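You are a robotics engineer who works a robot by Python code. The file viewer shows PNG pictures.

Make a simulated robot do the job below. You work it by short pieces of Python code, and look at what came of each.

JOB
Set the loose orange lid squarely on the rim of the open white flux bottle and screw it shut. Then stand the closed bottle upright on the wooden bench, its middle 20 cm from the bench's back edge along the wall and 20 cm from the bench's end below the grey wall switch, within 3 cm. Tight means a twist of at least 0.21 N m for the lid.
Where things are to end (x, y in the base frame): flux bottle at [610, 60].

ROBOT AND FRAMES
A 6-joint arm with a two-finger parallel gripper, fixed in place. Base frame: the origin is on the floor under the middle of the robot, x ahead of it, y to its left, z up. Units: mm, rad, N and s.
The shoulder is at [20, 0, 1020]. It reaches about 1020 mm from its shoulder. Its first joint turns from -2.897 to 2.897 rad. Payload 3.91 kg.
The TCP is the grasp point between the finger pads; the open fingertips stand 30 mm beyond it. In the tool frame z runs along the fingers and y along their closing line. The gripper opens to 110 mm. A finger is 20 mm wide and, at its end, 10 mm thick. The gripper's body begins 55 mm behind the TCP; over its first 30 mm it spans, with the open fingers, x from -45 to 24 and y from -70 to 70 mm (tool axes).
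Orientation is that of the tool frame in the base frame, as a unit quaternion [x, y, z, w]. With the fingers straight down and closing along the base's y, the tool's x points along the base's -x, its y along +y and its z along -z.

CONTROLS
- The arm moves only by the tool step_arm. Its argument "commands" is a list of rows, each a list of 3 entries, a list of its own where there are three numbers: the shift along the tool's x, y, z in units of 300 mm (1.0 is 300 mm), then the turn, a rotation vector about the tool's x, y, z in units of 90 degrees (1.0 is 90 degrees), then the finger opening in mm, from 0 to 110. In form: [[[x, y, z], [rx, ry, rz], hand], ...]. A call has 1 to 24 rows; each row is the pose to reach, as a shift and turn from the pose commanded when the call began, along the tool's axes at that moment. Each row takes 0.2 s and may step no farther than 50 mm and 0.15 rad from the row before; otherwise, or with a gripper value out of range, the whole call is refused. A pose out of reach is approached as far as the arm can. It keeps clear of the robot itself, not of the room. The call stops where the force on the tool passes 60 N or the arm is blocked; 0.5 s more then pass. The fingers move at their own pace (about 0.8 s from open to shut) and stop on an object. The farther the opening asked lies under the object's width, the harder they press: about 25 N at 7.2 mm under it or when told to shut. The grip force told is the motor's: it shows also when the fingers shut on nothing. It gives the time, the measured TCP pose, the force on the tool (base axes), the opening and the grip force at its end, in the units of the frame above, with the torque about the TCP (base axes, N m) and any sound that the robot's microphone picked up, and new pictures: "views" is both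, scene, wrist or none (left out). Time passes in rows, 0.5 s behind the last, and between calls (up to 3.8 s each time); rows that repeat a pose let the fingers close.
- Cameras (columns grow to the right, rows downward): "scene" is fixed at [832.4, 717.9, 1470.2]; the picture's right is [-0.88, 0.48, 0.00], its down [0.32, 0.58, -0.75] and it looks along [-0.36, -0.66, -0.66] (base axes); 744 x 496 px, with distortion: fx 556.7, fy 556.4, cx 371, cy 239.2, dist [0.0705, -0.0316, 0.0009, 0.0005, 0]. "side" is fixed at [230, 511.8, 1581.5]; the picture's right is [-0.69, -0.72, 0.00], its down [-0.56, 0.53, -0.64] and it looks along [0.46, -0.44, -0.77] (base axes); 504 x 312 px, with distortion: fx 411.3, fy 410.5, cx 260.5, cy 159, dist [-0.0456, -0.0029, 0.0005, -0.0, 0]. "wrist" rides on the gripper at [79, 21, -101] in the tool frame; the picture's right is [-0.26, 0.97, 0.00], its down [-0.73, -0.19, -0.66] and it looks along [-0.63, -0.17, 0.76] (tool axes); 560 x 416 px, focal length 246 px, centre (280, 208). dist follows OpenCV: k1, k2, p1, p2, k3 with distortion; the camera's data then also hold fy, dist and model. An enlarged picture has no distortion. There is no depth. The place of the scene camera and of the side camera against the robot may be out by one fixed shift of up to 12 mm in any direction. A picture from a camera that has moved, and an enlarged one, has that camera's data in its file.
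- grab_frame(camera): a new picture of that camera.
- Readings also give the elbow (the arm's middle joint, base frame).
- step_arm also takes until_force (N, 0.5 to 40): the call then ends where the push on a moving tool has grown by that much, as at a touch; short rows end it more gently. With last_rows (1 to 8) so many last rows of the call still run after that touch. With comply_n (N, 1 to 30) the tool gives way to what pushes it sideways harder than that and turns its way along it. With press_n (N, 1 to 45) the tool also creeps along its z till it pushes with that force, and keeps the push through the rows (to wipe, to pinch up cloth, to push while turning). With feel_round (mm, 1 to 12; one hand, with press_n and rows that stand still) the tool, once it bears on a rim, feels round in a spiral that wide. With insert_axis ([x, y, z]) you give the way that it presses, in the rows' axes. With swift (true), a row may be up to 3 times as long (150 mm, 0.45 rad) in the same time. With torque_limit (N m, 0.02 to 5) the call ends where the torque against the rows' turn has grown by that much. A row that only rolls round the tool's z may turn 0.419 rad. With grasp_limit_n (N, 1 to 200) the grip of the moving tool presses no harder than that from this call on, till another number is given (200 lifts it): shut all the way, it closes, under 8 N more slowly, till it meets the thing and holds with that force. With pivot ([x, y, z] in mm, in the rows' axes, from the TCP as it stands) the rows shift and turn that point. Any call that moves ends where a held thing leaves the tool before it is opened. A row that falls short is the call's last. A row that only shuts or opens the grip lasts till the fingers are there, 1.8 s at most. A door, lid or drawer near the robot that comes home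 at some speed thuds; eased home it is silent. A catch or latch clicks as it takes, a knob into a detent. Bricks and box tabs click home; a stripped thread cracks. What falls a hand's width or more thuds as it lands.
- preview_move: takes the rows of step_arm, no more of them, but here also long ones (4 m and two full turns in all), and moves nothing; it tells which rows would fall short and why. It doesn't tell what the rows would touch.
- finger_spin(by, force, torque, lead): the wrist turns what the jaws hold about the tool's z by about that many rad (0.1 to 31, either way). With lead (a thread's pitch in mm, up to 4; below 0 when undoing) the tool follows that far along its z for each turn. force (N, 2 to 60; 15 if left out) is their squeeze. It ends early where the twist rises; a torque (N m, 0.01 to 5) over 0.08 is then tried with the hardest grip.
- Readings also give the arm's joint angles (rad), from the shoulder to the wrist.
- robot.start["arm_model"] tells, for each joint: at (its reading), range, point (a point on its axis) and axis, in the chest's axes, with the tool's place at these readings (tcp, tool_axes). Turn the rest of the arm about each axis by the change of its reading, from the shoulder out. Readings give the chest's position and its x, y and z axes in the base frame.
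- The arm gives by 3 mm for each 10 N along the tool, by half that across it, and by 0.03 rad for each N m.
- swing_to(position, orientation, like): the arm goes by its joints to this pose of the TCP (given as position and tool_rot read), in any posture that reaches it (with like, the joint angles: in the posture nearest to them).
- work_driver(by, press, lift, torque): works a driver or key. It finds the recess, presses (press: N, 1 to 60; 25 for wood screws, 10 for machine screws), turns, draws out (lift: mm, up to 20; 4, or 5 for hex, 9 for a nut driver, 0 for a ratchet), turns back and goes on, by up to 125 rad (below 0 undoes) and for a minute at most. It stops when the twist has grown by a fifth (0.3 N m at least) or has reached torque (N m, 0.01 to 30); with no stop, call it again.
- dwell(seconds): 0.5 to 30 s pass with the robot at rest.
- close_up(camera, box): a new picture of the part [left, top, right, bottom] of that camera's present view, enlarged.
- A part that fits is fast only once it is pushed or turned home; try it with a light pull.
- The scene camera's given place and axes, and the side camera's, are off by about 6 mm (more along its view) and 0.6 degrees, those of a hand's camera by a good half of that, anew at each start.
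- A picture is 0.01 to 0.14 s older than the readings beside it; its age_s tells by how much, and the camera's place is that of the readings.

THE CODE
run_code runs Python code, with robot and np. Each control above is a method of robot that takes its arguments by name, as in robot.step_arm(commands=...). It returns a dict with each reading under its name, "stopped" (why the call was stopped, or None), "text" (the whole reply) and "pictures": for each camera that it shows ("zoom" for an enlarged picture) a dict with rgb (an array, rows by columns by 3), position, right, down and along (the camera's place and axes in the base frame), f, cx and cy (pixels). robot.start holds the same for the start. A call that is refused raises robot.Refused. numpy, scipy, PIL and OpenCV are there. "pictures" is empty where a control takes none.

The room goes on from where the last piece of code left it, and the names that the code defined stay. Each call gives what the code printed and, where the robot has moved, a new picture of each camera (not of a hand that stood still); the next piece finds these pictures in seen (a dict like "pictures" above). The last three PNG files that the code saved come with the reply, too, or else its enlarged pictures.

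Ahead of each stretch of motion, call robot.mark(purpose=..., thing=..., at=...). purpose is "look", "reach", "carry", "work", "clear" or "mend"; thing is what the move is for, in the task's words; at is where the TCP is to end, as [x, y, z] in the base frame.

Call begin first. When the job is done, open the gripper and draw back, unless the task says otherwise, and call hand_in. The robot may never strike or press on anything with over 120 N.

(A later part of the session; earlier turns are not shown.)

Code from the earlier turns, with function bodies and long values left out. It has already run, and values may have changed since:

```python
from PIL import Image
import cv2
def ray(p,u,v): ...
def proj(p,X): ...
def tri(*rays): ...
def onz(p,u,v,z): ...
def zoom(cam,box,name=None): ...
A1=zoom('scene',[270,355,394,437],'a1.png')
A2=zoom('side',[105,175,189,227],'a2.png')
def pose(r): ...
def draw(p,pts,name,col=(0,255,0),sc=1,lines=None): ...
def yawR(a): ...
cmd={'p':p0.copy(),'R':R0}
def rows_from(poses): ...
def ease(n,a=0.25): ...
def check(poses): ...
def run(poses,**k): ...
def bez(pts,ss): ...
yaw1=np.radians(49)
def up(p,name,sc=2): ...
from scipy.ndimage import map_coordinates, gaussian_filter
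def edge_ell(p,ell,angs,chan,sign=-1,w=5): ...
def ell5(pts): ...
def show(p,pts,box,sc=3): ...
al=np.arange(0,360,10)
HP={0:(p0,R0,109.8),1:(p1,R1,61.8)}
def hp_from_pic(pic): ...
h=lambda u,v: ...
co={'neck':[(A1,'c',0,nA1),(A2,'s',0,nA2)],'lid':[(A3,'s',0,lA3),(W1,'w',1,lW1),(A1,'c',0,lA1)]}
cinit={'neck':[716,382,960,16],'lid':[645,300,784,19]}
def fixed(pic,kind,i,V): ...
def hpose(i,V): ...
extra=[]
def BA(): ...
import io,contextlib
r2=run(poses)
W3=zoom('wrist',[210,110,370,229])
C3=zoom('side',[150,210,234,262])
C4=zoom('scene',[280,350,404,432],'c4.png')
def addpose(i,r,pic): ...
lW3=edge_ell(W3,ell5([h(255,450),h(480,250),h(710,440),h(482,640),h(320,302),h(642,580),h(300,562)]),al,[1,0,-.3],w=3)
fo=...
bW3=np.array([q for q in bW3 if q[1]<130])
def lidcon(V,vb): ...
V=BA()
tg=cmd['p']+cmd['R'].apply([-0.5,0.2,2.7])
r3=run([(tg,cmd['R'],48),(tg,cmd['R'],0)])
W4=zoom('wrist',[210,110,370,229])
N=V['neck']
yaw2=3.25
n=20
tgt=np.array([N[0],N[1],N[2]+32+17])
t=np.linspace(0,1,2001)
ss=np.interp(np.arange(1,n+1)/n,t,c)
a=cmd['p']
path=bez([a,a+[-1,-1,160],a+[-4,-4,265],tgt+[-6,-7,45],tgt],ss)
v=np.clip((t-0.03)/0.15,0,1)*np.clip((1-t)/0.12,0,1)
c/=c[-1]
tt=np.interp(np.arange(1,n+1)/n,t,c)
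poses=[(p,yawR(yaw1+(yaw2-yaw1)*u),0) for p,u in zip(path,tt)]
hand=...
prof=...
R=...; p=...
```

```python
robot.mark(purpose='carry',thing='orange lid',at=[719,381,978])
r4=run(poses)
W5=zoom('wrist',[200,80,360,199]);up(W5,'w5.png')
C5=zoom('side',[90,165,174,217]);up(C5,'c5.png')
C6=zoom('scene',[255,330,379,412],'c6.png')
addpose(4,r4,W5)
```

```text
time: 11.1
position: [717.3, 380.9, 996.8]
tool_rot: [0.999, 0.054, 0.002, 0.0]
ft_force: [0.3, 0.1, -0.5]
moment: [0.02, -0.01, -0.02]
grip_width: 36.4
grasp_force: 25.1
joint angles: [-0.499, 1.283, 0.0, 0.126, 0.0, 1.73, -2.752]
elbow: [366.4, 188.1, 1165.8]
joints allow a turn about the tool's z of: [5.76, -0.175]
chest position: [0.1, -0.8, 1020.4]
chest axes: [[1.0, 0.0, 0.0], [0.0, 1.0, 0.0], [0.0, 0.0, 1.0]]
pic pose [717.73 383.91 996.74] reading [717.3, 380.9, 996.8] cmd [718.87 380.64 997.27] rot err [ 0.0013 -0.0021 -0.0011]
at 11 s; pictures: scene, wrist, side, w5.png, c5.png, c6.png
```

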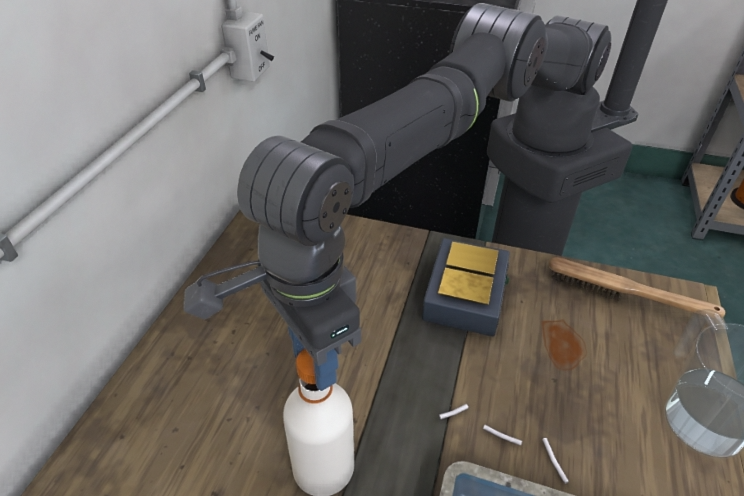

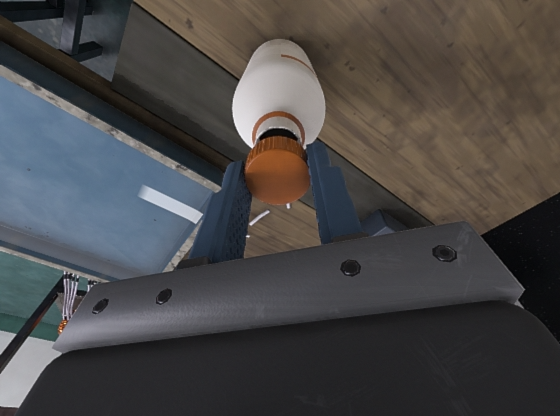

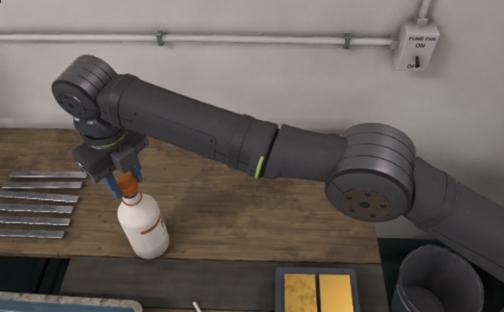

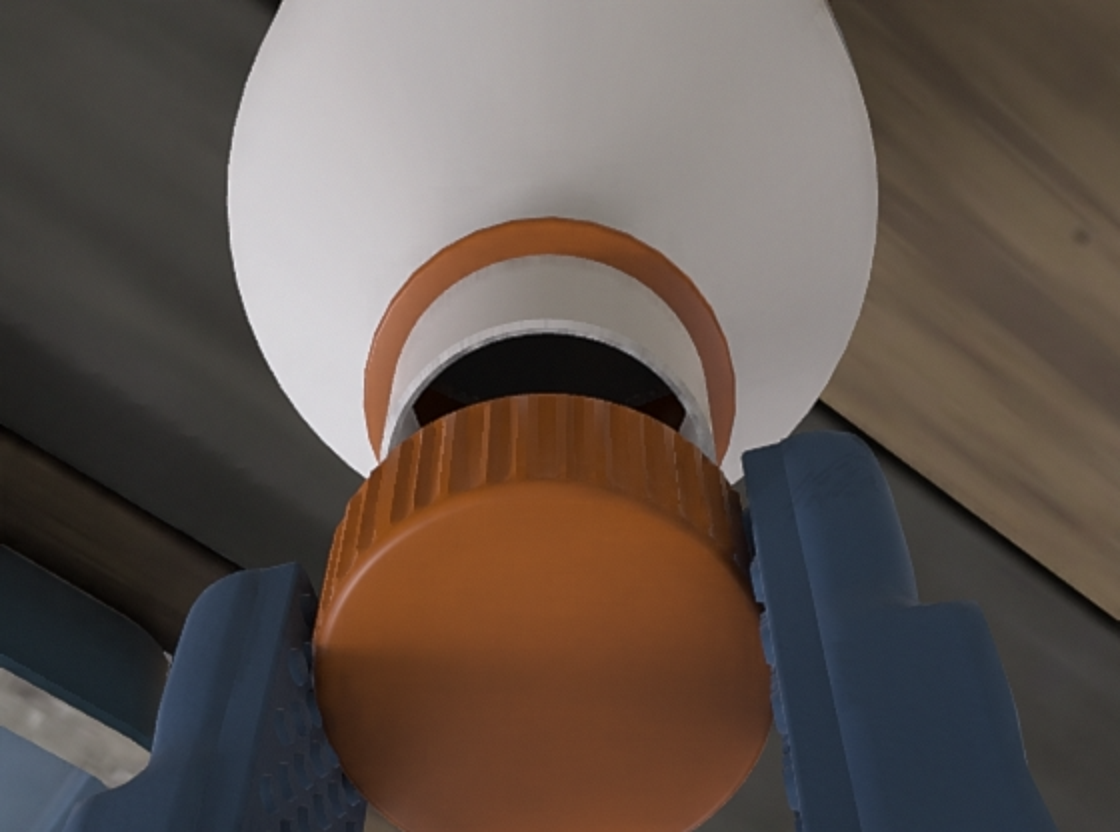

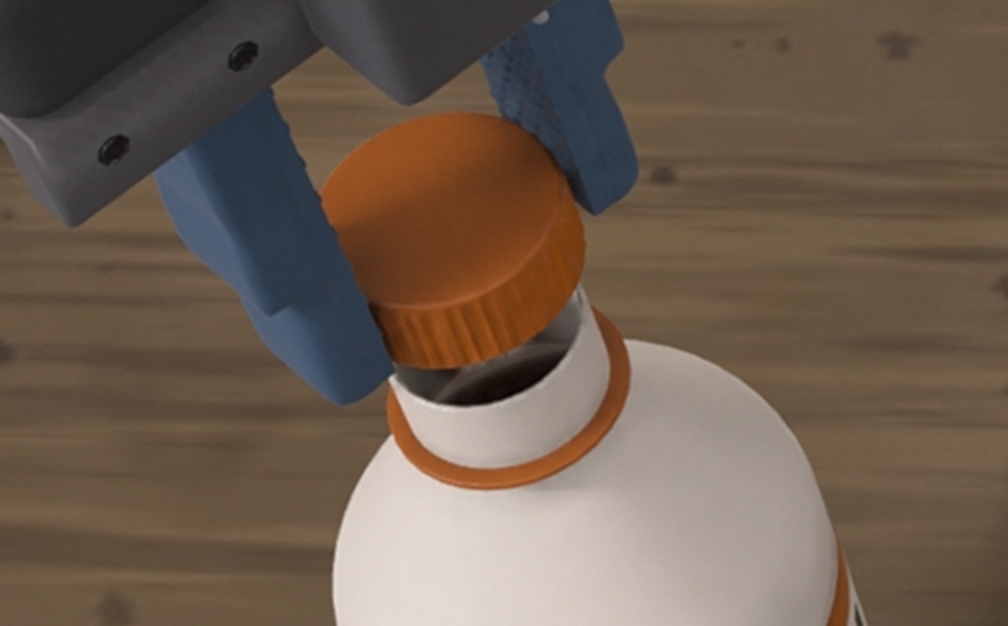

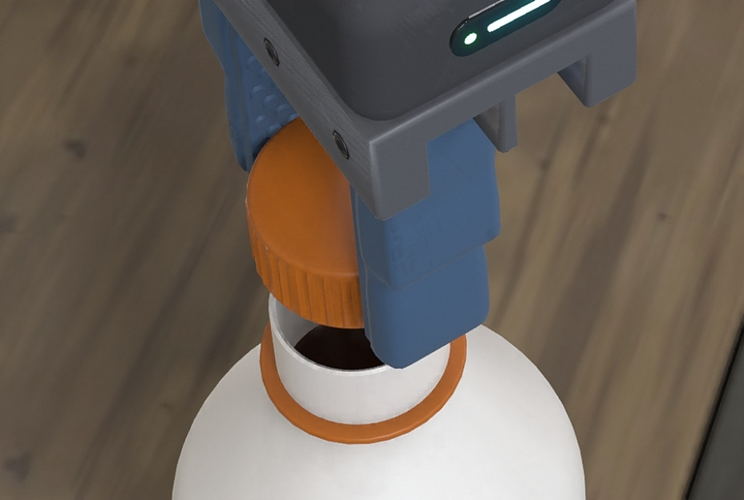

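```python
def edge_pts(p,pts,chan,sign,w=3,n=20):
    from scipy.interpolate import splprep,splev
    pts=np.array(pts,float);tck,u=splprep(pts.T,s=0,k=min(3,len(pts)-1));uu=np.linspace(0,1,n)
    Q=np.array(splev(uu,tck)).T;T=np.array(splev(uu,tck,der=1)).T;cen=pts.mean(0)
    im=gaussian_filter(p['rgb'].astype(float)@np.array(chan),0.7);out=[]
    m=n//2;sg=np.sign(np.array([T[m,1],-T[m,0]])@(Q[m]-cen))
    for q,t in zip(Q,T):
        nn=sg*np.array([t[1],-t[0]])/np.linalg.norm(t);k=np.arange(-w,w+.01,.1)
        v=map_coordinates(im,[q[1]+k*nn[1],q[0]+k*nn[0]],order=3);out.append(q+nn*k[np.argmax(np.gradient(v)*sign)])
    return np.array(out)
H=lambda L:[h(*a) for a in L]
O=[1,0,-1]
tC5=np.vstack([edge_pts(C5,H([(324,186),(355,150),(405,122),(460,111),(510,122),(548,152)]),O,-1),edge_pts(C5,H([(556,205),(530,255),(480,292),(430,307),(380,305)]),[1,1,1],-1,w=2)])
bC5=edge_pts(C5,H([(585,255),(575,292),(540,333),(490,361),(440,370),(400,365)]),O,-1)
tC6=np.vstack([edge_pts(C6,[(296,119),(270,139),(253,165),(247,190)],O,-1,n=10),edge_pts(C6,[(252,225),(272,253),(305,272),(352,277)],[1,1,1],-1,w=3)])
bC6=edge_pts(C6,[(259,272),(275,300),(305,320),(335,328),(360,328)],O,-1)
bW5=edge_pts(W5,H([(360,490),(410,436),(480,402),(550,393),(620,405),(690,444),(730,488)]),O,-1)
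tW4=np.vstack([edge_pts(W4,H([(305,605),(380,648),(480,664),(580,643),(650,598),(690,545)]),O,-1),edge_pts(W4,H([(262,400),(320,325),(400,283),(480,272),(560,285),(640,330)]),[1,1,1],-1)])
nW5=edge_pts(W5,H([(418,390),(450,360),(500,338),(550,333),(600,340),(650,365),(680,396)]),[1,1,1],1)
rW5=edge_pts(W5,H([(372,445),(363,390),(380,320),(450,245),(550,216),(650,246),(718,320),(736,390),(728,445)]),O,-1,n=30)
rA1=edge_pts(A1,[(174,185),(170,215),(185,257),(225,287),(272,295),(325,281),(363,245),(376,200),(368,165)],O,-1,n=30)
rA2=edge_pts(A2,[(103,143),(110,166),(130,181),(155,185),(190,174),(215,152),(226,125),(218,105)],O,-1,n=30)
iA1=edge_pts(A1,[(207,202),(230,216),(262,221),(295,215),(320,202),(335,185)],[1,1,1],1)
co['l4']=[(C5,'s',0,tC5),(C6,'c',0,tC6),(W4,'w',4,tW4)];cinit['l4']=[718,381,980,18.7]
co['l4b']=[(C5,'s',0,bC5),(C6,'c',0,bC6),(W5,'w',4,bW5)];cinit['l4b']=[718,381,965,18.9]
co['inner']=[(W5,'w',4,nW5),(A1,'c',0,iA1)];cinit['inner']=[718.9,380.6,948.3,14.7]
co['ring']=[(W5,'w',4,rW5),(A1,'c',0,rA1),(A2,'s',0,rA2)];cinit['ring']=[718.9,380.6,933,19]
def con2(V,vb): return [(V['inner'][:3]-V['neck'][:3])/[.05,.05,.3],(V['l4b'][3:]-V['lidb'][3:])/.05,(V['l4'][3:]-V['lid'][3:])/.1]
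extra.append(con2)
fo+=[(W5,'w',4,(1,-1),h(298,560)),(W5,'w',4,(1,1),h(740,451)),(C5,'s',4,(-1,1),h(594,216))]
HP[4]=(np.array([718.,381.5,996.9]),HP[4][1],HP[4][2])
V=BA()
p,R=hpose(4,V)
for k in('l4','l4b','neck','ring'):print(k,'in tool',R.inv().apply(V[k][:3]-p))
print(p,R.apply([0,0,1]))
```

```text
f w 0 (1, 1) [-0.07 -0.02]
f w 0 (-1, 1) [-0.11 -0.17]
f w 0 (1, -1) [-0.07 -0.06]
f w 0 (-1, -1) [-0.05  0.06]
f c 0 (-1, -1) [0.23 0.26]
f c 0 (1, -1) [ 0.08 -0.  ]
f s 0 (-1, -1) [-0.02  0.  ]
f s 0 (1, -1) [0.17 0.05]
f c 1 (-1, -1) [0.35 0.25]
f c 1 (1, -1) [-0.01  0.03]
f c 1 (-1, 1) [0.03 0.01]
f w 1 (1, -1) [ 0.   -0.16]
f w 1 (-1, -1) [-0.    0.01]
f w 1 (1, 1) [ 0.04 -0.04]
f s 1 (0, 1, 8.5, -0.3) [ 0.32 -0.9 ]
f s 0 (0, 1, 8.5, -0.3) [ 0.3  -1.11]
f w 2 (1, -1) [-0.05  0.03]
f w 2 (-1, -1) [-0.08  0.14]
f w 2 (1, 1) [0.09 0.07]
f c 2 (-1, 1) [0.01 0.  ]
f s 2 (0, 1, 8.5, -0.3) [ 0.16 -1.24]
f w 4 (1, -1) [0.22 0.01]
f w 4 (1, 1) [0.08 0.08]
f s 4 (-1, 1) [0.04 0.28]
corner [ 608.5 -224.4  750.2] [[0.01, 0.18], [-0.74, -0.3], [-0.59, -0.72]]
t1a [545.7 394.5 752.7] [[0.1, 0.14], [-0.08, -0.24], [0.05, -0.17]]
t1b [502.  398.2 753. ] [[-0.04, 0.01], [0.03, -0.01]]
t2a [500.  435.3 752.8] [[0.0, -0.0], [-0.0, 0.0]]
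t2b [470.1 477.7 753.4] [[0.33, -0.18], [-0.24, 0.08]]
t3a [438.6 487.5 753. ] [[-0.18, 0.12], [0.13, -0.04]]
t3b [454.1 545.4 752.9] [[0.22, -0.13], [-0.15, 0.05]]
g1 [448.5 236.8 808.6] [[-0.06, -0.05], [-0.03, 0.07]]
g2 [406.4 194.4 808. ] [[-0.11, -0.1], [-0.05, 0.14]]
g4 [358.4 146.5 808.4] [[0.02, 0.02], [0.01, -0.03]]
k1 [652.9 341.3 750.9] [[-0.06, -0.14], [0.1, -0.08]]
k2 [713.3 290.3 750.8] [[0.12, -0.11], [0.13, 0.09]]
k4 [694.4 257.1 750.9] [[-0.04, -0.02], [0.01, -0.04]]
k6 [540.4 114.6 750.9] [[-0.09, 0.06], [-0.02, -0.13]]
k7 [598.8 110.8 750.9] [[0.04, 0.34], [-0.28, -0.07]]
neck c [719.2 380.9 948.   16. ] -0.01 0.12
neck s [719.2 380.9 948.   16. ] 0.02 0.15
lid s [651.2 297.4 765.7  18.7] 0.08 0.12
lid w [651.2 297.4 765.7  18.7] -0.05 0.18
lid c [651.2 297.4 765.7  18.7] 0.04 0.2
lid w [651.2 297.4 765.7  18.7] 0.01 0.17
lidb w [651.2 297.4 750.9  18.9] 0.01 0.03
l4 s [717.5 381.  980.9  18.7] -0.0 0.14
l4 c [717.5 381.  980.9  18.7] 0.04 0.24
l4 w [717.5 381.  980.9  18.7] -0.06 0.19
l4b s [717.5 381.  966.   18.9] -0.0 0.07
l4b c [717.5 381.  966.   18.9] -0.08 0.06
l4b w [717.5 381.  966.   18.9] 0.07 0.1
inner w [719.2 380.9 948.   14.8] 0.05 0.16
inner c [719.2 380.9 948.   14.8] -0.05 0.02
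ring w [719.1 380.9 931.   19. ] -0.02 0.04
ring c [719.1 380.9 931.   19. ] 0.02 0.06
ring s [719.1 380.9 931.   19. ] -0.01 0.08
c [ 0.56  0.72 -0.5   9.98 -0.56  2.84] +- [3.2 3.2 3.3 1.6 2.2 1.4]
s [ 0.51 -1.56 -2.49 -1.54  0.94  0.83] +- [3.3 3.2 3.3 2.  2.4 1.8]
w [-3.08 -0.1   0.94  1.7   1.58  4.13] +- [0.4 0.4 1.  2.1 2.5 1.8]
sh [ 1.55 -1.2  -4.49] +- [3.3 3.2 3.5]
f [-0.29  0.8  -0.22] +- [0.1 0.1 1. ]
zb [750.85] +- [1.2]
h0 [ 0.04 -0.07 -0.15 -0.83  1.11 -0.06] +- [0.6 0.6 0.6 2.  1.9 1.9]
h1 [-0.09  0.44 -0.04  0.43 -0.25 -0.29] +- [0.4 0.4 0.5 1.8 1.8 1.8]
h2 [ 0.22  0.04 -0.14 -0.11 -0.01 -0.04] +- [0.5 0.4 0.5 2.  2.  2. ]
h3 [-0.  0. -0.  0. -0. -0.] +- [0.6 0.6 0.6 2.  2.  2. ]
h4 [-0.18 -0.39  0.38 -0.77  0.46  0.03] +- [0.5 0.5 0.5 2.  1.9 2. ]
neck [719.17 380.95 947.96  16.04] +- [0.5 0.5 1.1 0.1]
lid [651.17 297.41 765.73  18.71] +- [0.5 0.4 1.1 0.1]
lidb [651.17 297.41 750.85  18.9 ] +- [0.5 0.4 1.2 0.2]
l4 [717.53 381.03 980.91  18.66] +- [0.5 0.5 1.1 0.1]
l4b [717.5  381.04 966.01  18.9 ] +- [0.5 0.5 1.1 0.2]
inner [719.17 380.95 948.02  14.79] +- [0.5 0.5 1.1 0.2]
ring [719.15 380.92 930.97  18.96] +- [0.5 0.5 1.1 0.1]
l4 in tool [-0.32261791  0.05347665 16.37202244]
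l4b in tool [-0.373521    0.0434951  31.27717924]
neck in tool [ 1.24155537  0.31791444 49.32995695]
ring in tool [ 1.18672711  0.34733705 66.31764131]
[717.81828412 381.10778291 997.28282658] [ 1.69261933e-03  4.84846049e-04 -9.99998450e-01]
at 11 s; pictures: none, as the robot has not moved
```

```python
cmd['p']=p.copy()
a=cmd['p'].copy()
dz=[5,10,14,17,19.5,22,24,26,28,30,32,34]
poses=[(a+np.array([1.5*min(1,d/10),-0.1*min(1,d/10),-d]),cmd['R'],0) for d in dz]
robot.mark(purpose='carry',thing='orange lid',at=[719,381,969])
Rk=cmd['R']
r5=run(poses,until_force=4)
print(r5['stopped'])
W6=zoom('wrist',[200,80,360,199]);up(W6,'w5.png')
C7=zoom('side',[90,165,174,217]);up(C7,'c5.png')
C8=zoom('scene',[255,330,379,412],'c6.png')
addpose(5,r5,W6)
```

```text
time: 13.8
position: [719.1, 380.5, 970.3]
tool_rot: [0.999, 0.054, 0.0, 0.0]
ft_force: [-0.5, 0.2, -0.4]
moment: [0.02, 0.05, 0.0]
grip_width: 36.4
grasp_force: 25.4
joint angles: [-0.499, 1.286, 0.0, 0.188, 0.0, 1.665, -2.751]
elbow: [369.0, 192.7, 1167.4]
joints allow a turn about the tool's z of: [5.76, -0.175]
chest position: [0.1, -0.8, 1020.4]
chest axes: [[1.0, 0.0, 0.0], [0.0, 1.0, 0.0], [0.0, 0.0, 1.0]]
stopped in row 11: the force on the tool changed by as much as was asked; the commanded pose now lies on the row's line, as far along as the tool got
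stopped in row 11: the force on the tool changed by as much as was asked; the commanded pose now lies on the row's line, as far along as the tool got
pic pose [720.06 382.52 969.91] reading [719.1, 380.5, 970.3] cmd [719.1 380.5 970.3] rot err [ 0.001  -0.0013 -0.0013]
at 14 s; pictures: scene, wrist, side, w5.png, c5.png, c6.png
```

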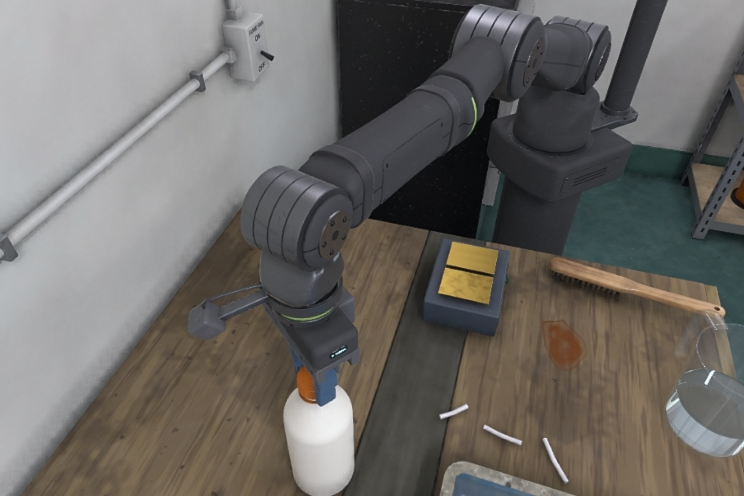

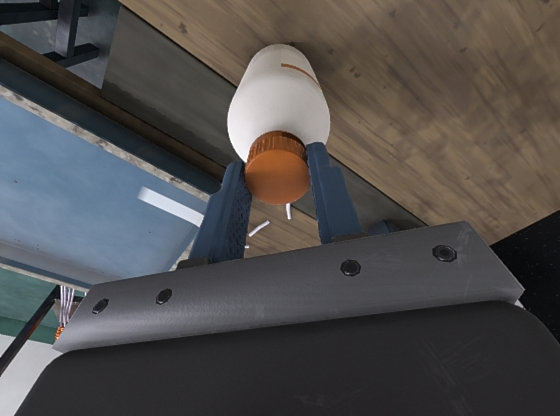

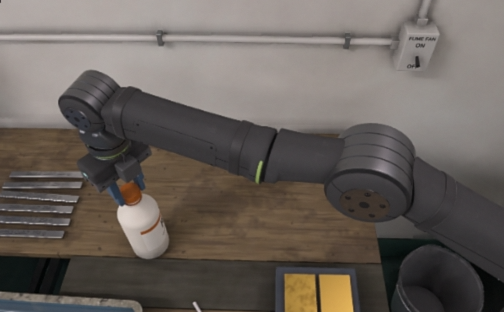

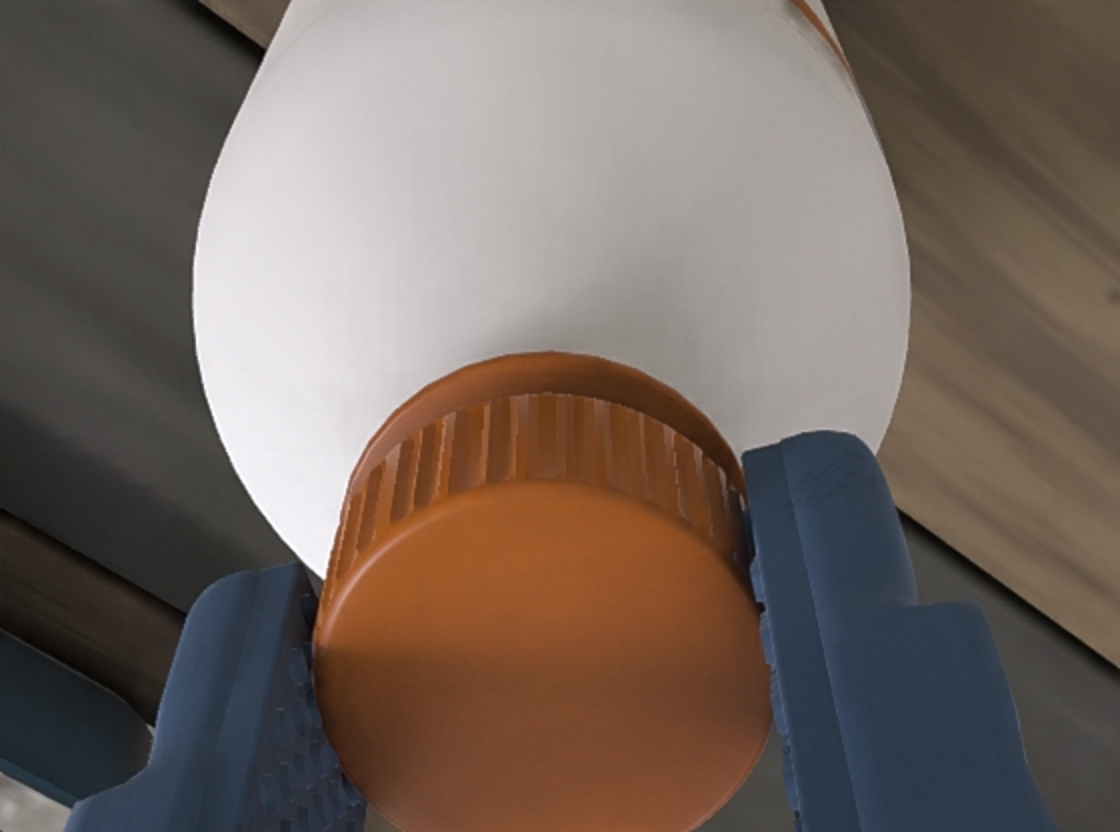

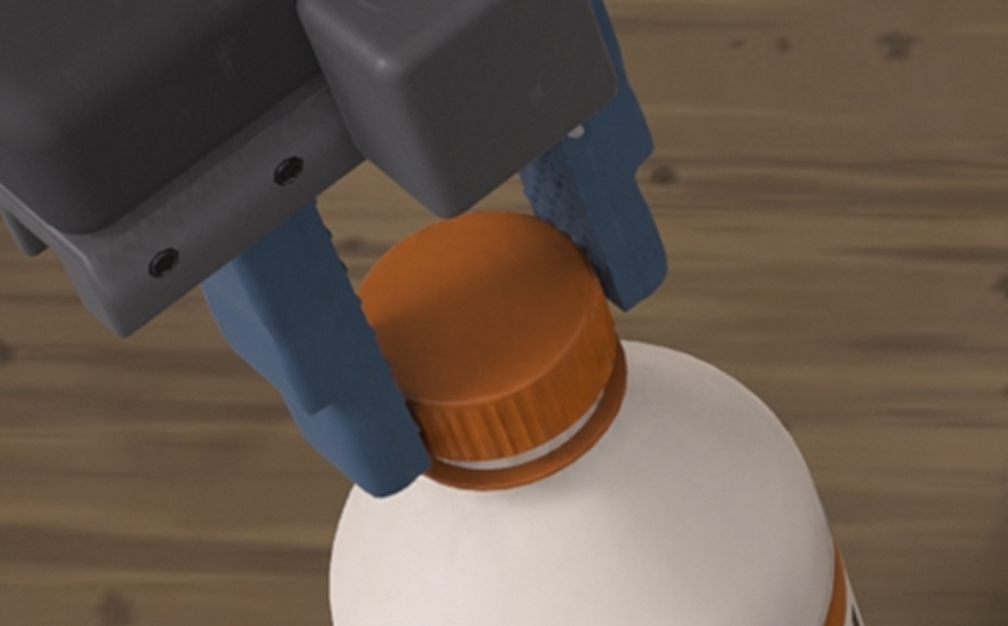

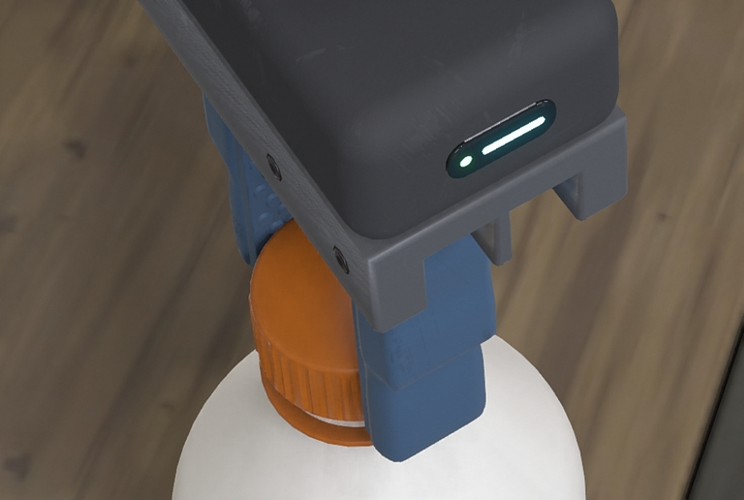

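```python
Lab0=zoom('side',[100,200,184,262])
cmd['R']=Rk
inc=np.r_[0.1,0.2,np.full(19,0.265),0.18,0.1];ang=np.cumsum(inc);print(ang[-1],len(ang))
rows=[[[0,0,0],[0,0,float(x/(np.pi/2))],0] for x in ang]
print(robot.preview_move(commands=rows)['text'])
robot.mark(purpose='work',thing='orange lid',at=[719,381,967])
r6=robot.step_arm(commands=rows,press_n=10,torque_limit=0.2)
print(r6['text'])
W7=zoom('wrist',[200,80,360,199]);up(W7,'w5.png')
C9=zoom('side',[90,165,174,217]);up(C9,'c5.png')
Lab1=zoom('side',[100,200,184,262])
Image.fromarray(np.hstack([Lab0['rgb'],Lab1['rgb']])).save('lab.png')
```

```text
5.614999999999999 23
every row is in reach
time: 20.1
position: [718.0, 380.8, 968.1]
tool_rot: [0.925, 0.38, 0.0, -0.001]
ft_force: [-1.6, -0.6, 10.7]
moment: [0.26, 0.23, 0.11]
grip_width: 36.4
grasp_force: 25.1
joint angles: [-0.497, 1.285, 0.0, 0.199, 0.003, 1.658, 2.859]
elbow: [369.0, 192.7, 1167.4]
joints allow a turn about the tool's z of: [0.0, -5.76]
chest position: [-0.2, -1.0, 1020.4]
chest axes: [[1.0, 0.0, 0.0003], [0.0, 1.0, 0.0002], [-0.0003, -0.0002, 1.0]]
at 20 s; pictures: scene, wrist, side, w5.png, c5.png, lab.png
```

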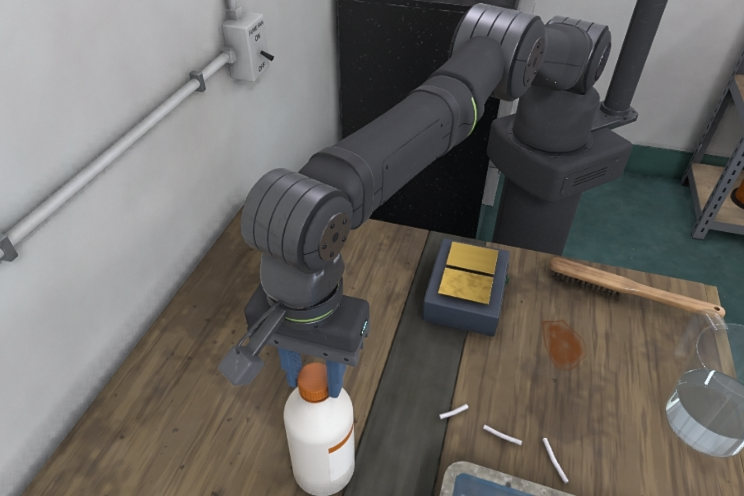

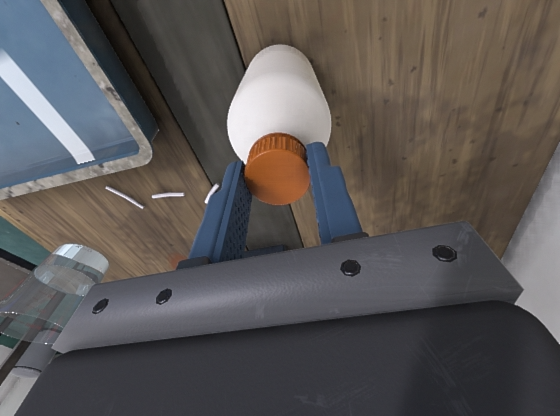

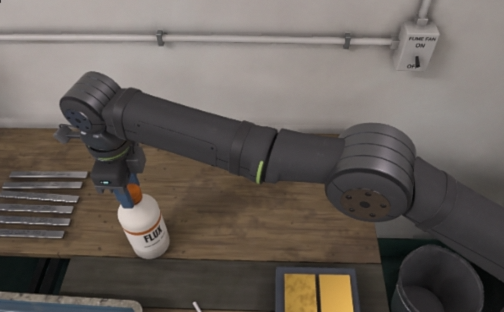

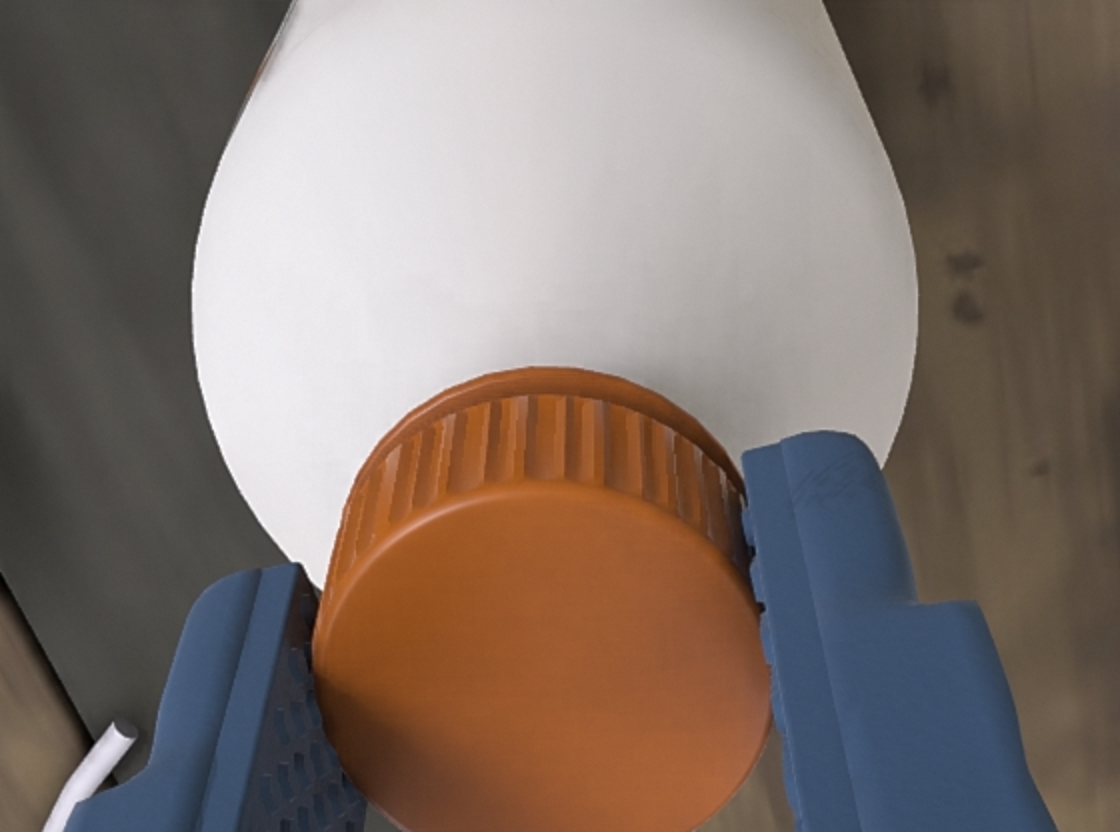

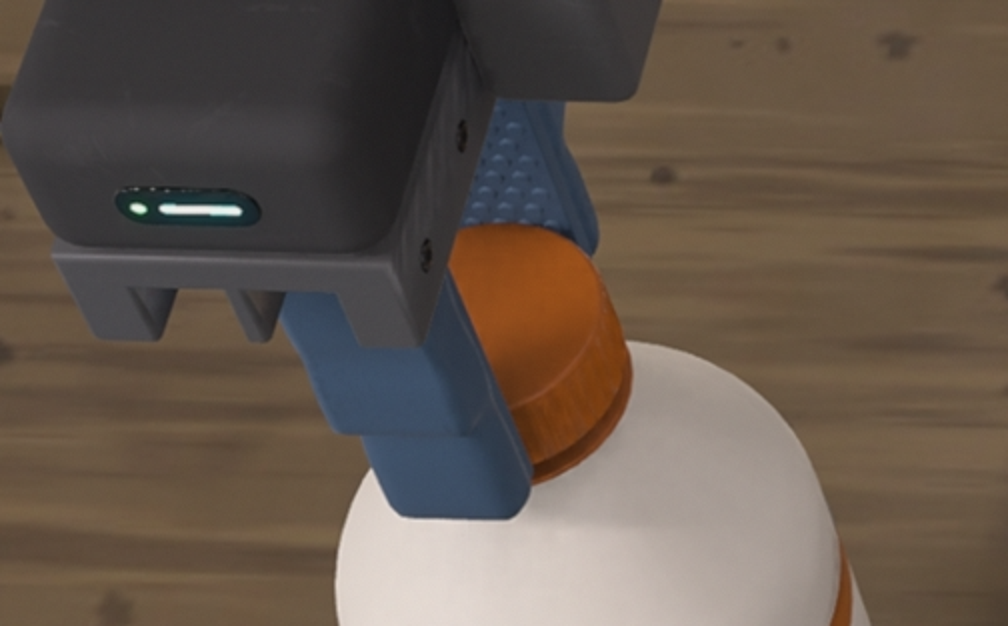

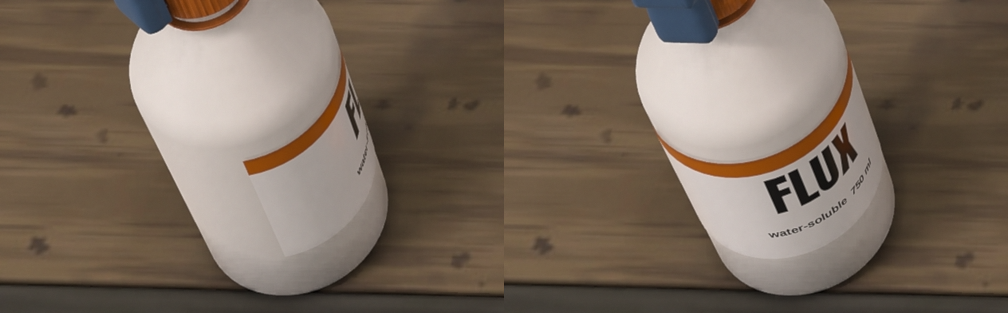

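```python
robot.mark(purpose='work',thing='orange lid',at=[718,381,967])
upz=-2.3/300
back=np.cumsum([0.2,0.38,0.41,0.41,0.38,0.2])
rows=[[[0,0,upz],[0,0,0],0],[[0,0,upz],[0,0,0],48]]+[[[0,0,upz],[0,0,float(-x/(np.pi/2))],48] for x in back]
r7=robot.step_arm(commands=rows)
print(r7['text'])
W8=zoom('wrist',[200,95,360,214]);up(W8,'w5.png')
C10=zoom('side',[90,165,174,217]);up(C10,'c5.png')
C11=zoom('scene',[255,340,379,422],'c6.png')
Lab2=zoom('side',[100,200,184,262])
cmd['p'],cmd['R']=pose(r7)
addpose(7,r7,W8)
```

```text
time: 22.5
position: [718.8, 380.7, 965.2]
tool_rot: [0.189, 0.982, 0.003, 0.0]
ft_force: [0.4, 0.9, -0.3]
moment: [-0.02, 0.0, -0.02]
grip_width: 48.2
grasp_force: 0.1
joint angles: [-0.497, 1.281, 0.0, 0.213, 0.002, 1.644, 0.88]
elbow: [364.1, 187.7, 1168.1]
joints allow a turn about the tool's z of: [2.094, -3.84]
chest position: [0.1, -0.8, 1020.4]
chest axes: [[1.0, 0.0, 0.0], [0.0, 1.0, 0.0], [0.0, 0.0, 1.0]]
pic pose [719.06 380.12 964.73] reading [718.8, 380.7, 965.2] cmd [718.8 380.7 965.2] rot err [-0.0044 -0.002  -0.0012]
at 23 s; pictures: scene, wrist, side, w5.png, c5.png, c6.png
```

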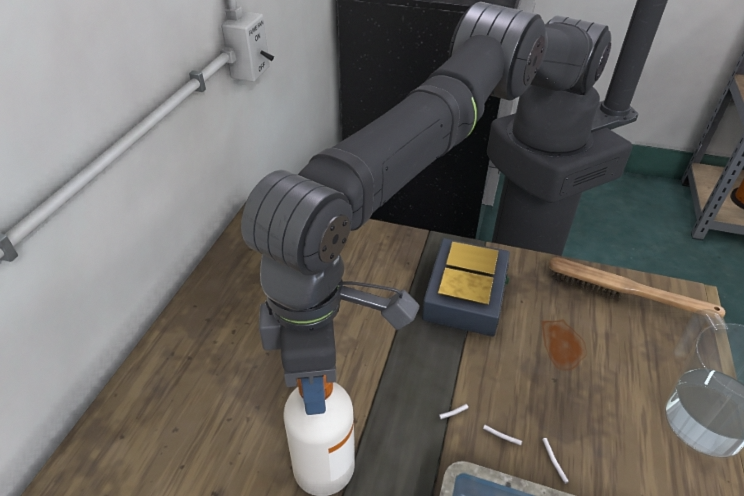

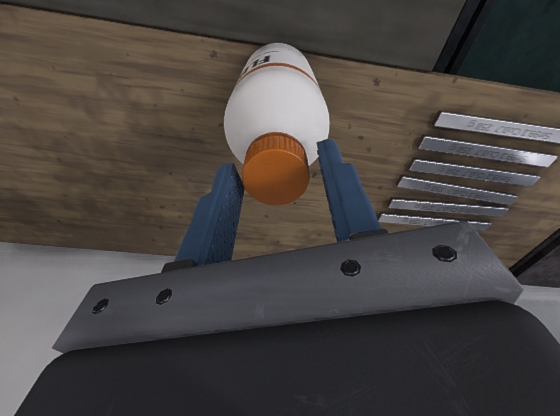

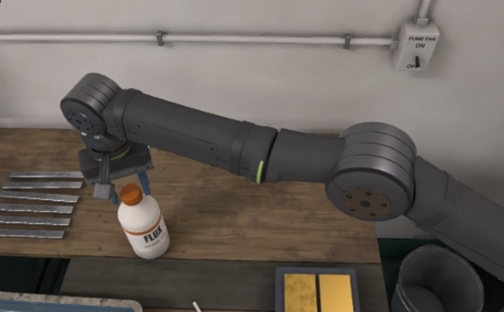

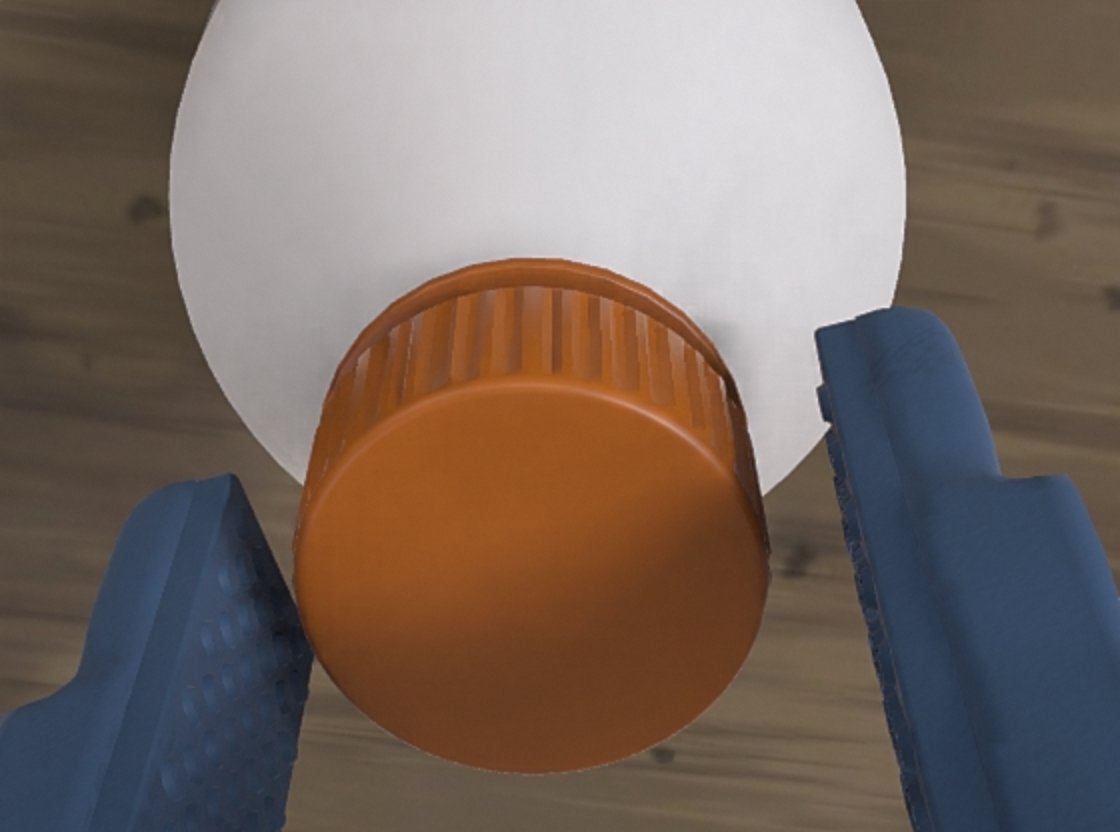

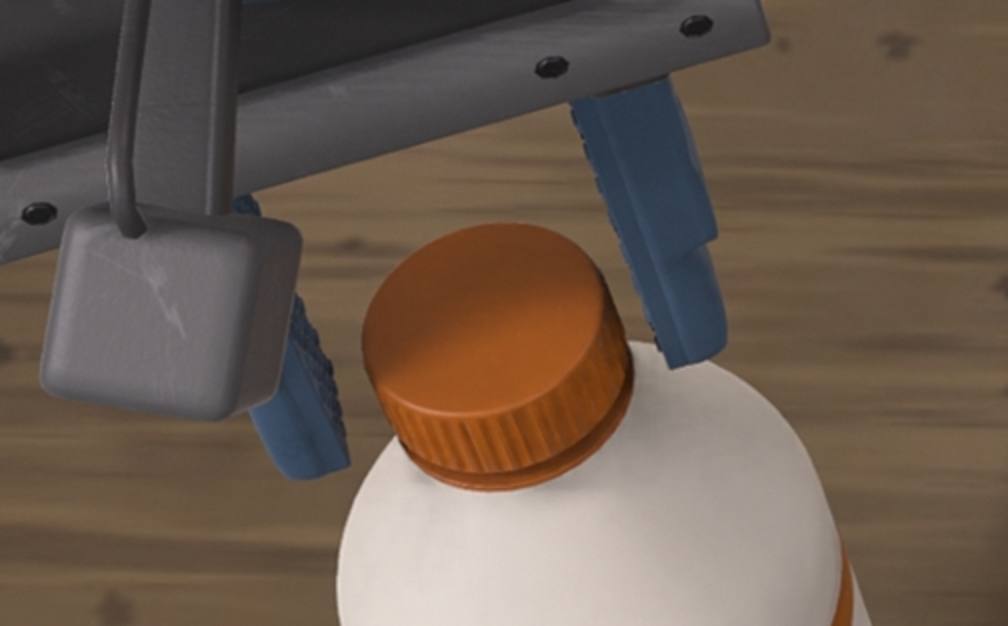

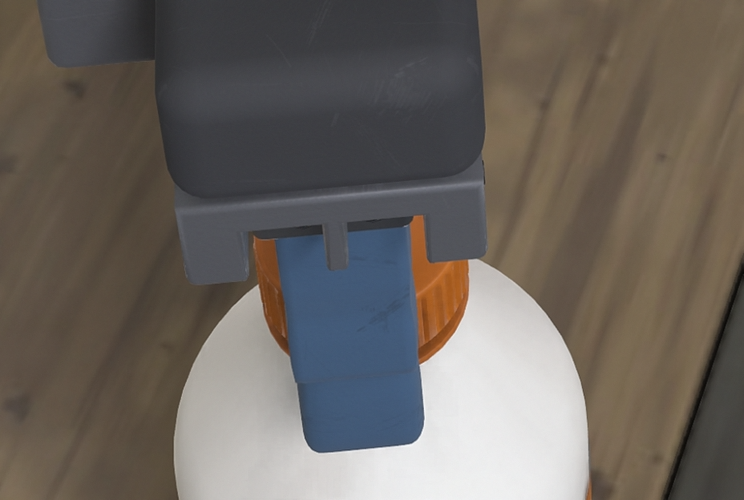

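```python
tW8=edge_ell(W8,ell5([h(296,580),h(530,376),h(768,570),h(535,774),h(360,435),h(700,712),h(350,700)]),al,[1,0,-1],w=3)
bW8=edge_pts(W8,H([(345,378),(390,330),(460,295),(535,286),(600,297),(670,334),(720,385)]),[1,1,1],-1,w=2)
rW8=edge_pts(W8,H([(335,375),(380,318),(450,273),(535,257),(620,273),(690,320),(730,375)]),O,-1)
tC10=edge_ell(C10,ell5([h(362,340),h(505,222),h(603,290),h(465,417),h(405,260),h(560,385),h(395,400)]),al,[1,0,-.5],w=2.5)
bC10=edge_pts(C10,H([(412,452),(450,469),(490,472),(540,461),(590,428),(620,390)]),[1,1,1],-1,w=2)
rC10=edge_pts(C10,H([(412,462),(450,486),(495,491),(550,479),(600,446),(628,402)]),O,-1)
rC11=edge_pts(C11,[(468,285),(462,315),(445,343),(423,363)],O,-1,n=8)
rC11=np.vstack([rC11,edge_pts(C11,[(263,310),(272,336),(287,354)],O,-1,n=8)])
co['l7']=[(W8,'w',7,tW8),(C10,'s',0,tC10)];cinit['l7']=[718,380,951,18.7]
co['l7b']=[(W8,'w',7,bW8),(C10,'s',0,bC10)];cinit['l7b']=[718,380,936,18.9]
co['ring7']=[(W8,'w',7,rW8),(C10,'s',0,rC10),(C11,'c',0,rC11)];cinit['ring7']=[718,380,931,19]
extra.append(lambda V,vb:[(V['ring7'][2:]-V['ring'][2:])/.1,(V['l7b'][3:]-V['lidb'][3:])/.05,(V['l7'][3:]-V['lid'][3:])/.1])
fo+=[(W8,'w',7,(1,-1),h(234,472)),(W8,'w',7,(1,1),h(813,329)),(C10,'s',7,(1,1),h(671,370)),(C10,'s',7,(1,-1),h(351,466))]
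with contextlib.redirect_stdout(io.StringIO()): V=BA()
p,R=hpose(7,V)
for k in('l7','l7b','ring7'):print(k,V[k].round(2),'in tool',R.inv().apply(V[k][:3]-p).round(2))
print(p,R.apply([0,0,1]))
```

```text
l7 [717.46 380.64 951.73  18.62] in tool [ 1.67 -0.71 13.72]
l7b [718.21 380.2  935.52  18.83] in tool [ 0.85 -0.89 29.93]
ring7 [718.1  380.21 930.63  18.93] in tool [ 0.95 -0.93 34.83]
[719.2322636  380.64592908 965.45703858] [ 0.00295991  0.00203086 -0.99999356]
at 23 s; pictures: none, as the robot has not moved
```

```python
robot.mark(purpose='work',thing='orange lid',at=[718,380,965])
zt=R.apply([0,0,1]);rv=R.inv().apply(np.cross(zt,[0,0,-1]))*0.8
sh=(np.array([0.9,-0.9,-0.3])/300).tolist();rr=(rv/(np.pi/2)).tolist()
r8=robot.step_arm(commands=[[sh,rr,44],[sh,rr,0]])
print(r8['text'])
W9=zoom('wrist',[200,95,360,214])
ang=np.r_[0,0,0.02,0.02+np.cumsum(np.full(11,0.06))]
rows=[[[0,0,0],[0,0,float(x/(np.pi/2))],0] for x in ang]
r9=robot.step_arm(commands=rows,press_n=28,torque_limit=0.3)
print(r9['text'])
W10=zoom('wrist',[200,95,360,214])
Image.fromarray(np.hstack([W9['rgb'],W10['rgb']])).save('w5.png')
C12=zoom('side',[90,165,174,217]);up(C12,'c5.png')
Lab3=zoom('side',[100,200,184,262])
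Image.fromarray(np.hstack([Lab2['rgb'],Lab3['rgb']])).save('lab.png')
```

```text
time: 23.7
position: [716.9, 379.6, 965.0]
tool_rot: [0.19, 0.982, -0.001, 0.0]
ft_force: [0.2, -0.3, 0.2]
moment: [0.03, -0.03, 0.02]
grip_width: 36.3
grasp_force: 25.3
joint angles: [-0.499, 1.279, 0.0, 0.215, -0.003, 1.651, 0.881]
elbow: [363.8, 191.0, 1169.7]
joints allow a turn about the tool's z of: [2.094, -3.84]
chest position: [0.1, -0.8, 1020.4]
chest axes: [[1.0, 0.0, 0.0], [0.0, 1.0, 0.0], [0.0, 0.0, 1.0]]
time: 28.2
position: [718.6, 380.8, 965.5]
tool_rot: [0.502, 0.865, 0.001, 0.003]
ft_force: [0.3, 1.2, 28.2]
moment: [-0.05, -0.06, 0.3]
grip_width: 36.3
grasp_force: 25.2
joint angles: [-0.499, 1.279, 0.0, 0.215, -0.003, 1.642, 1.553]
elbow: [366.1, 189.9, 1169.4]
joints allow a turn about the tool's z of: [1.396, -4.538]
chest position: [-0.1, -0.5, 1020.5]
chest axes: [[1.0, 0.0, 0.0007], [0.0, 1.0, 0.0003], [-0.0007, -0.0003, 1.0]]
at 28 s; pictures: scene, wrist, side, w5.png, c5.png, lab.png
```

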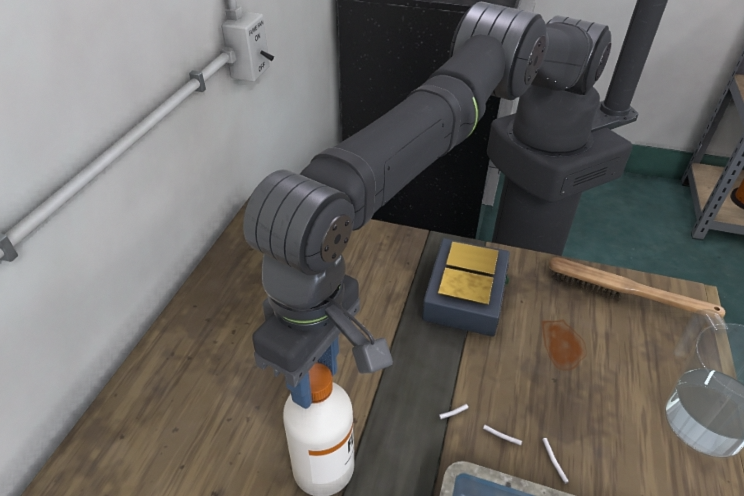

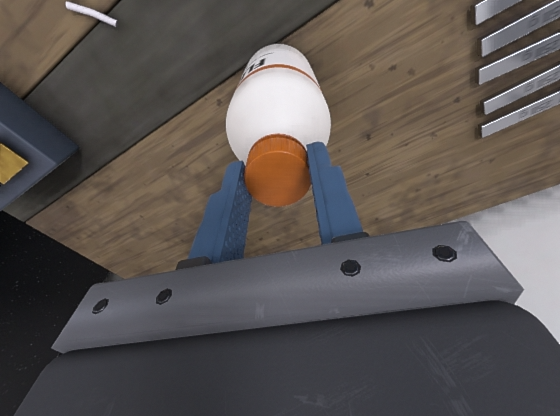

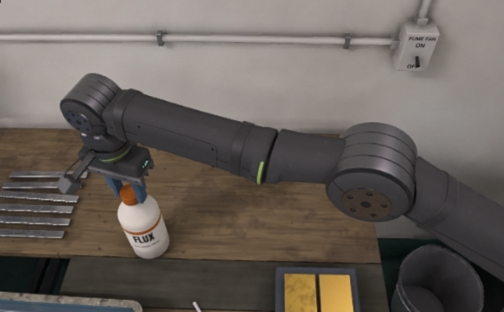

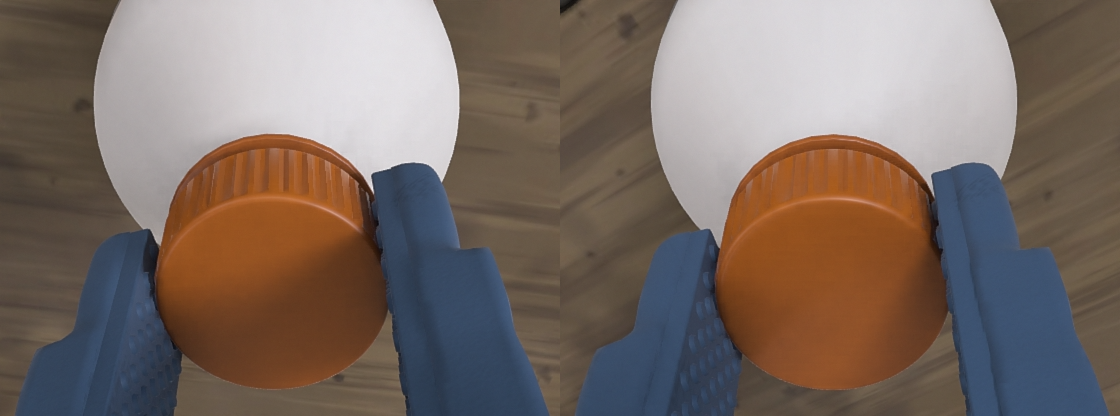

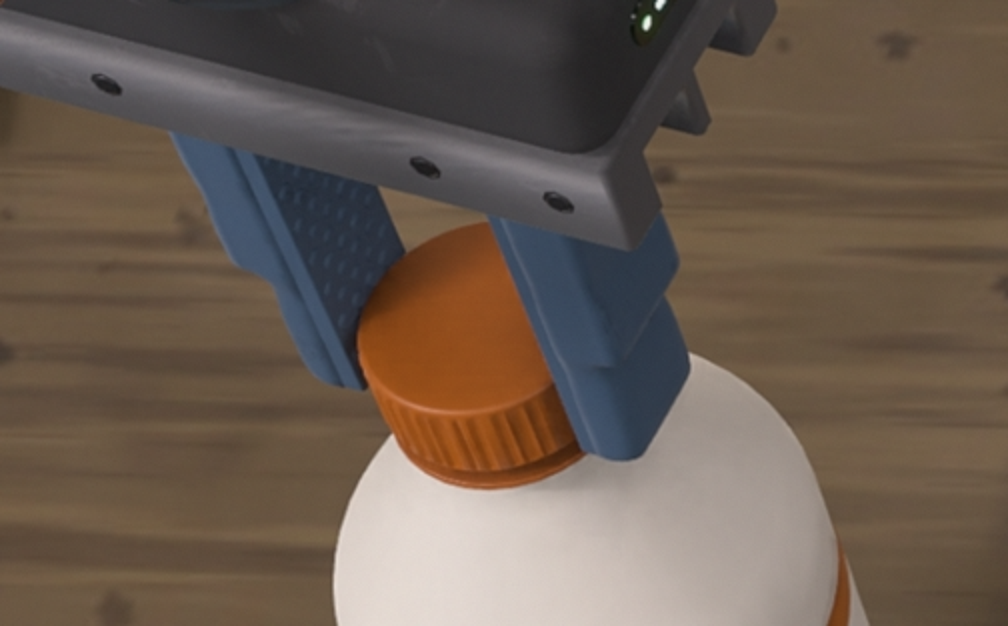

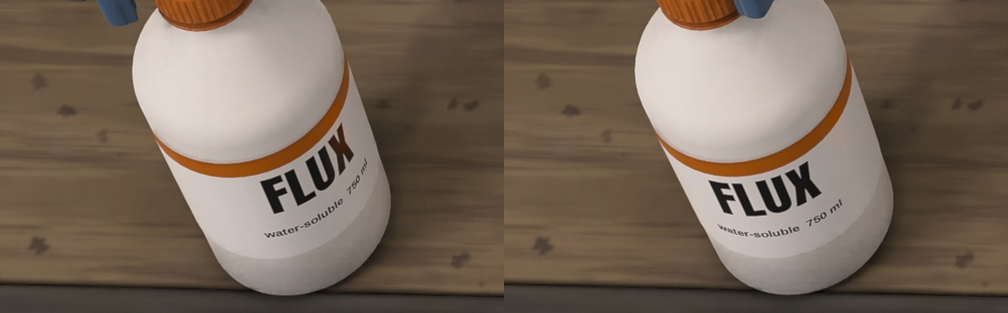

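```python
def unwrap(pic,c,Rb=39.3):
    q=fixed(pic,'s',0,V);a=np.radians(np.arange(95,235,0.25));z=np.arange(890,780,-0.25)
    A,Zz=np.meshgrid(a,z);X=np.c_[c[0]+Rb*np.cos(A.ravel()),c[1]+Rb*np.sin(A.ravel()),Zz.ravel()]
    uv=proj(q,X).astype(np.float32);return cv2.remap(pic['rgb'],uv[:,0].reshape(A.shape),uv[:,1].reshape(A.shape),cv2.INTER_CUBIC)
U0=unwrap(Lab0,(719.5,381.3));U2=unwrap(Lab2,(718.1,380.2));U3=unwrap(Lab3,(718.4,380.7))
Image.fromarray(np.hstack([U0,U2,U3])).save('u.png')
g=lambda U:cv2.cvtColor(U,cv2.COLOR_RGB2GRAY)
m=cv2.matchTemplate(g(U3),g(U2)[90:330,230:430],cv2.TM_CCOEFF_NORMED);_,mx,_,lc=cv2.minMaxLoc(m)
print('bottle turned',np.radians((230-lc[0])*.25),mx,lc,'hand',1.553-0.881)
gf=robot.grab_frame(camera='wrist');print({k:v for k,v in gf.items() if k!='pictures'})
C13=zoom('scene',[255,340,379,422],'c6.png')
```

```text
bottle turned 0.5541420375081997 0.9867753386497498 (103, 87) hand 0.6719999999999999
{'stopped': None, 'text': 'taken', 'taken': ''}
at 28 s; pictures: u.png, c6.png
```

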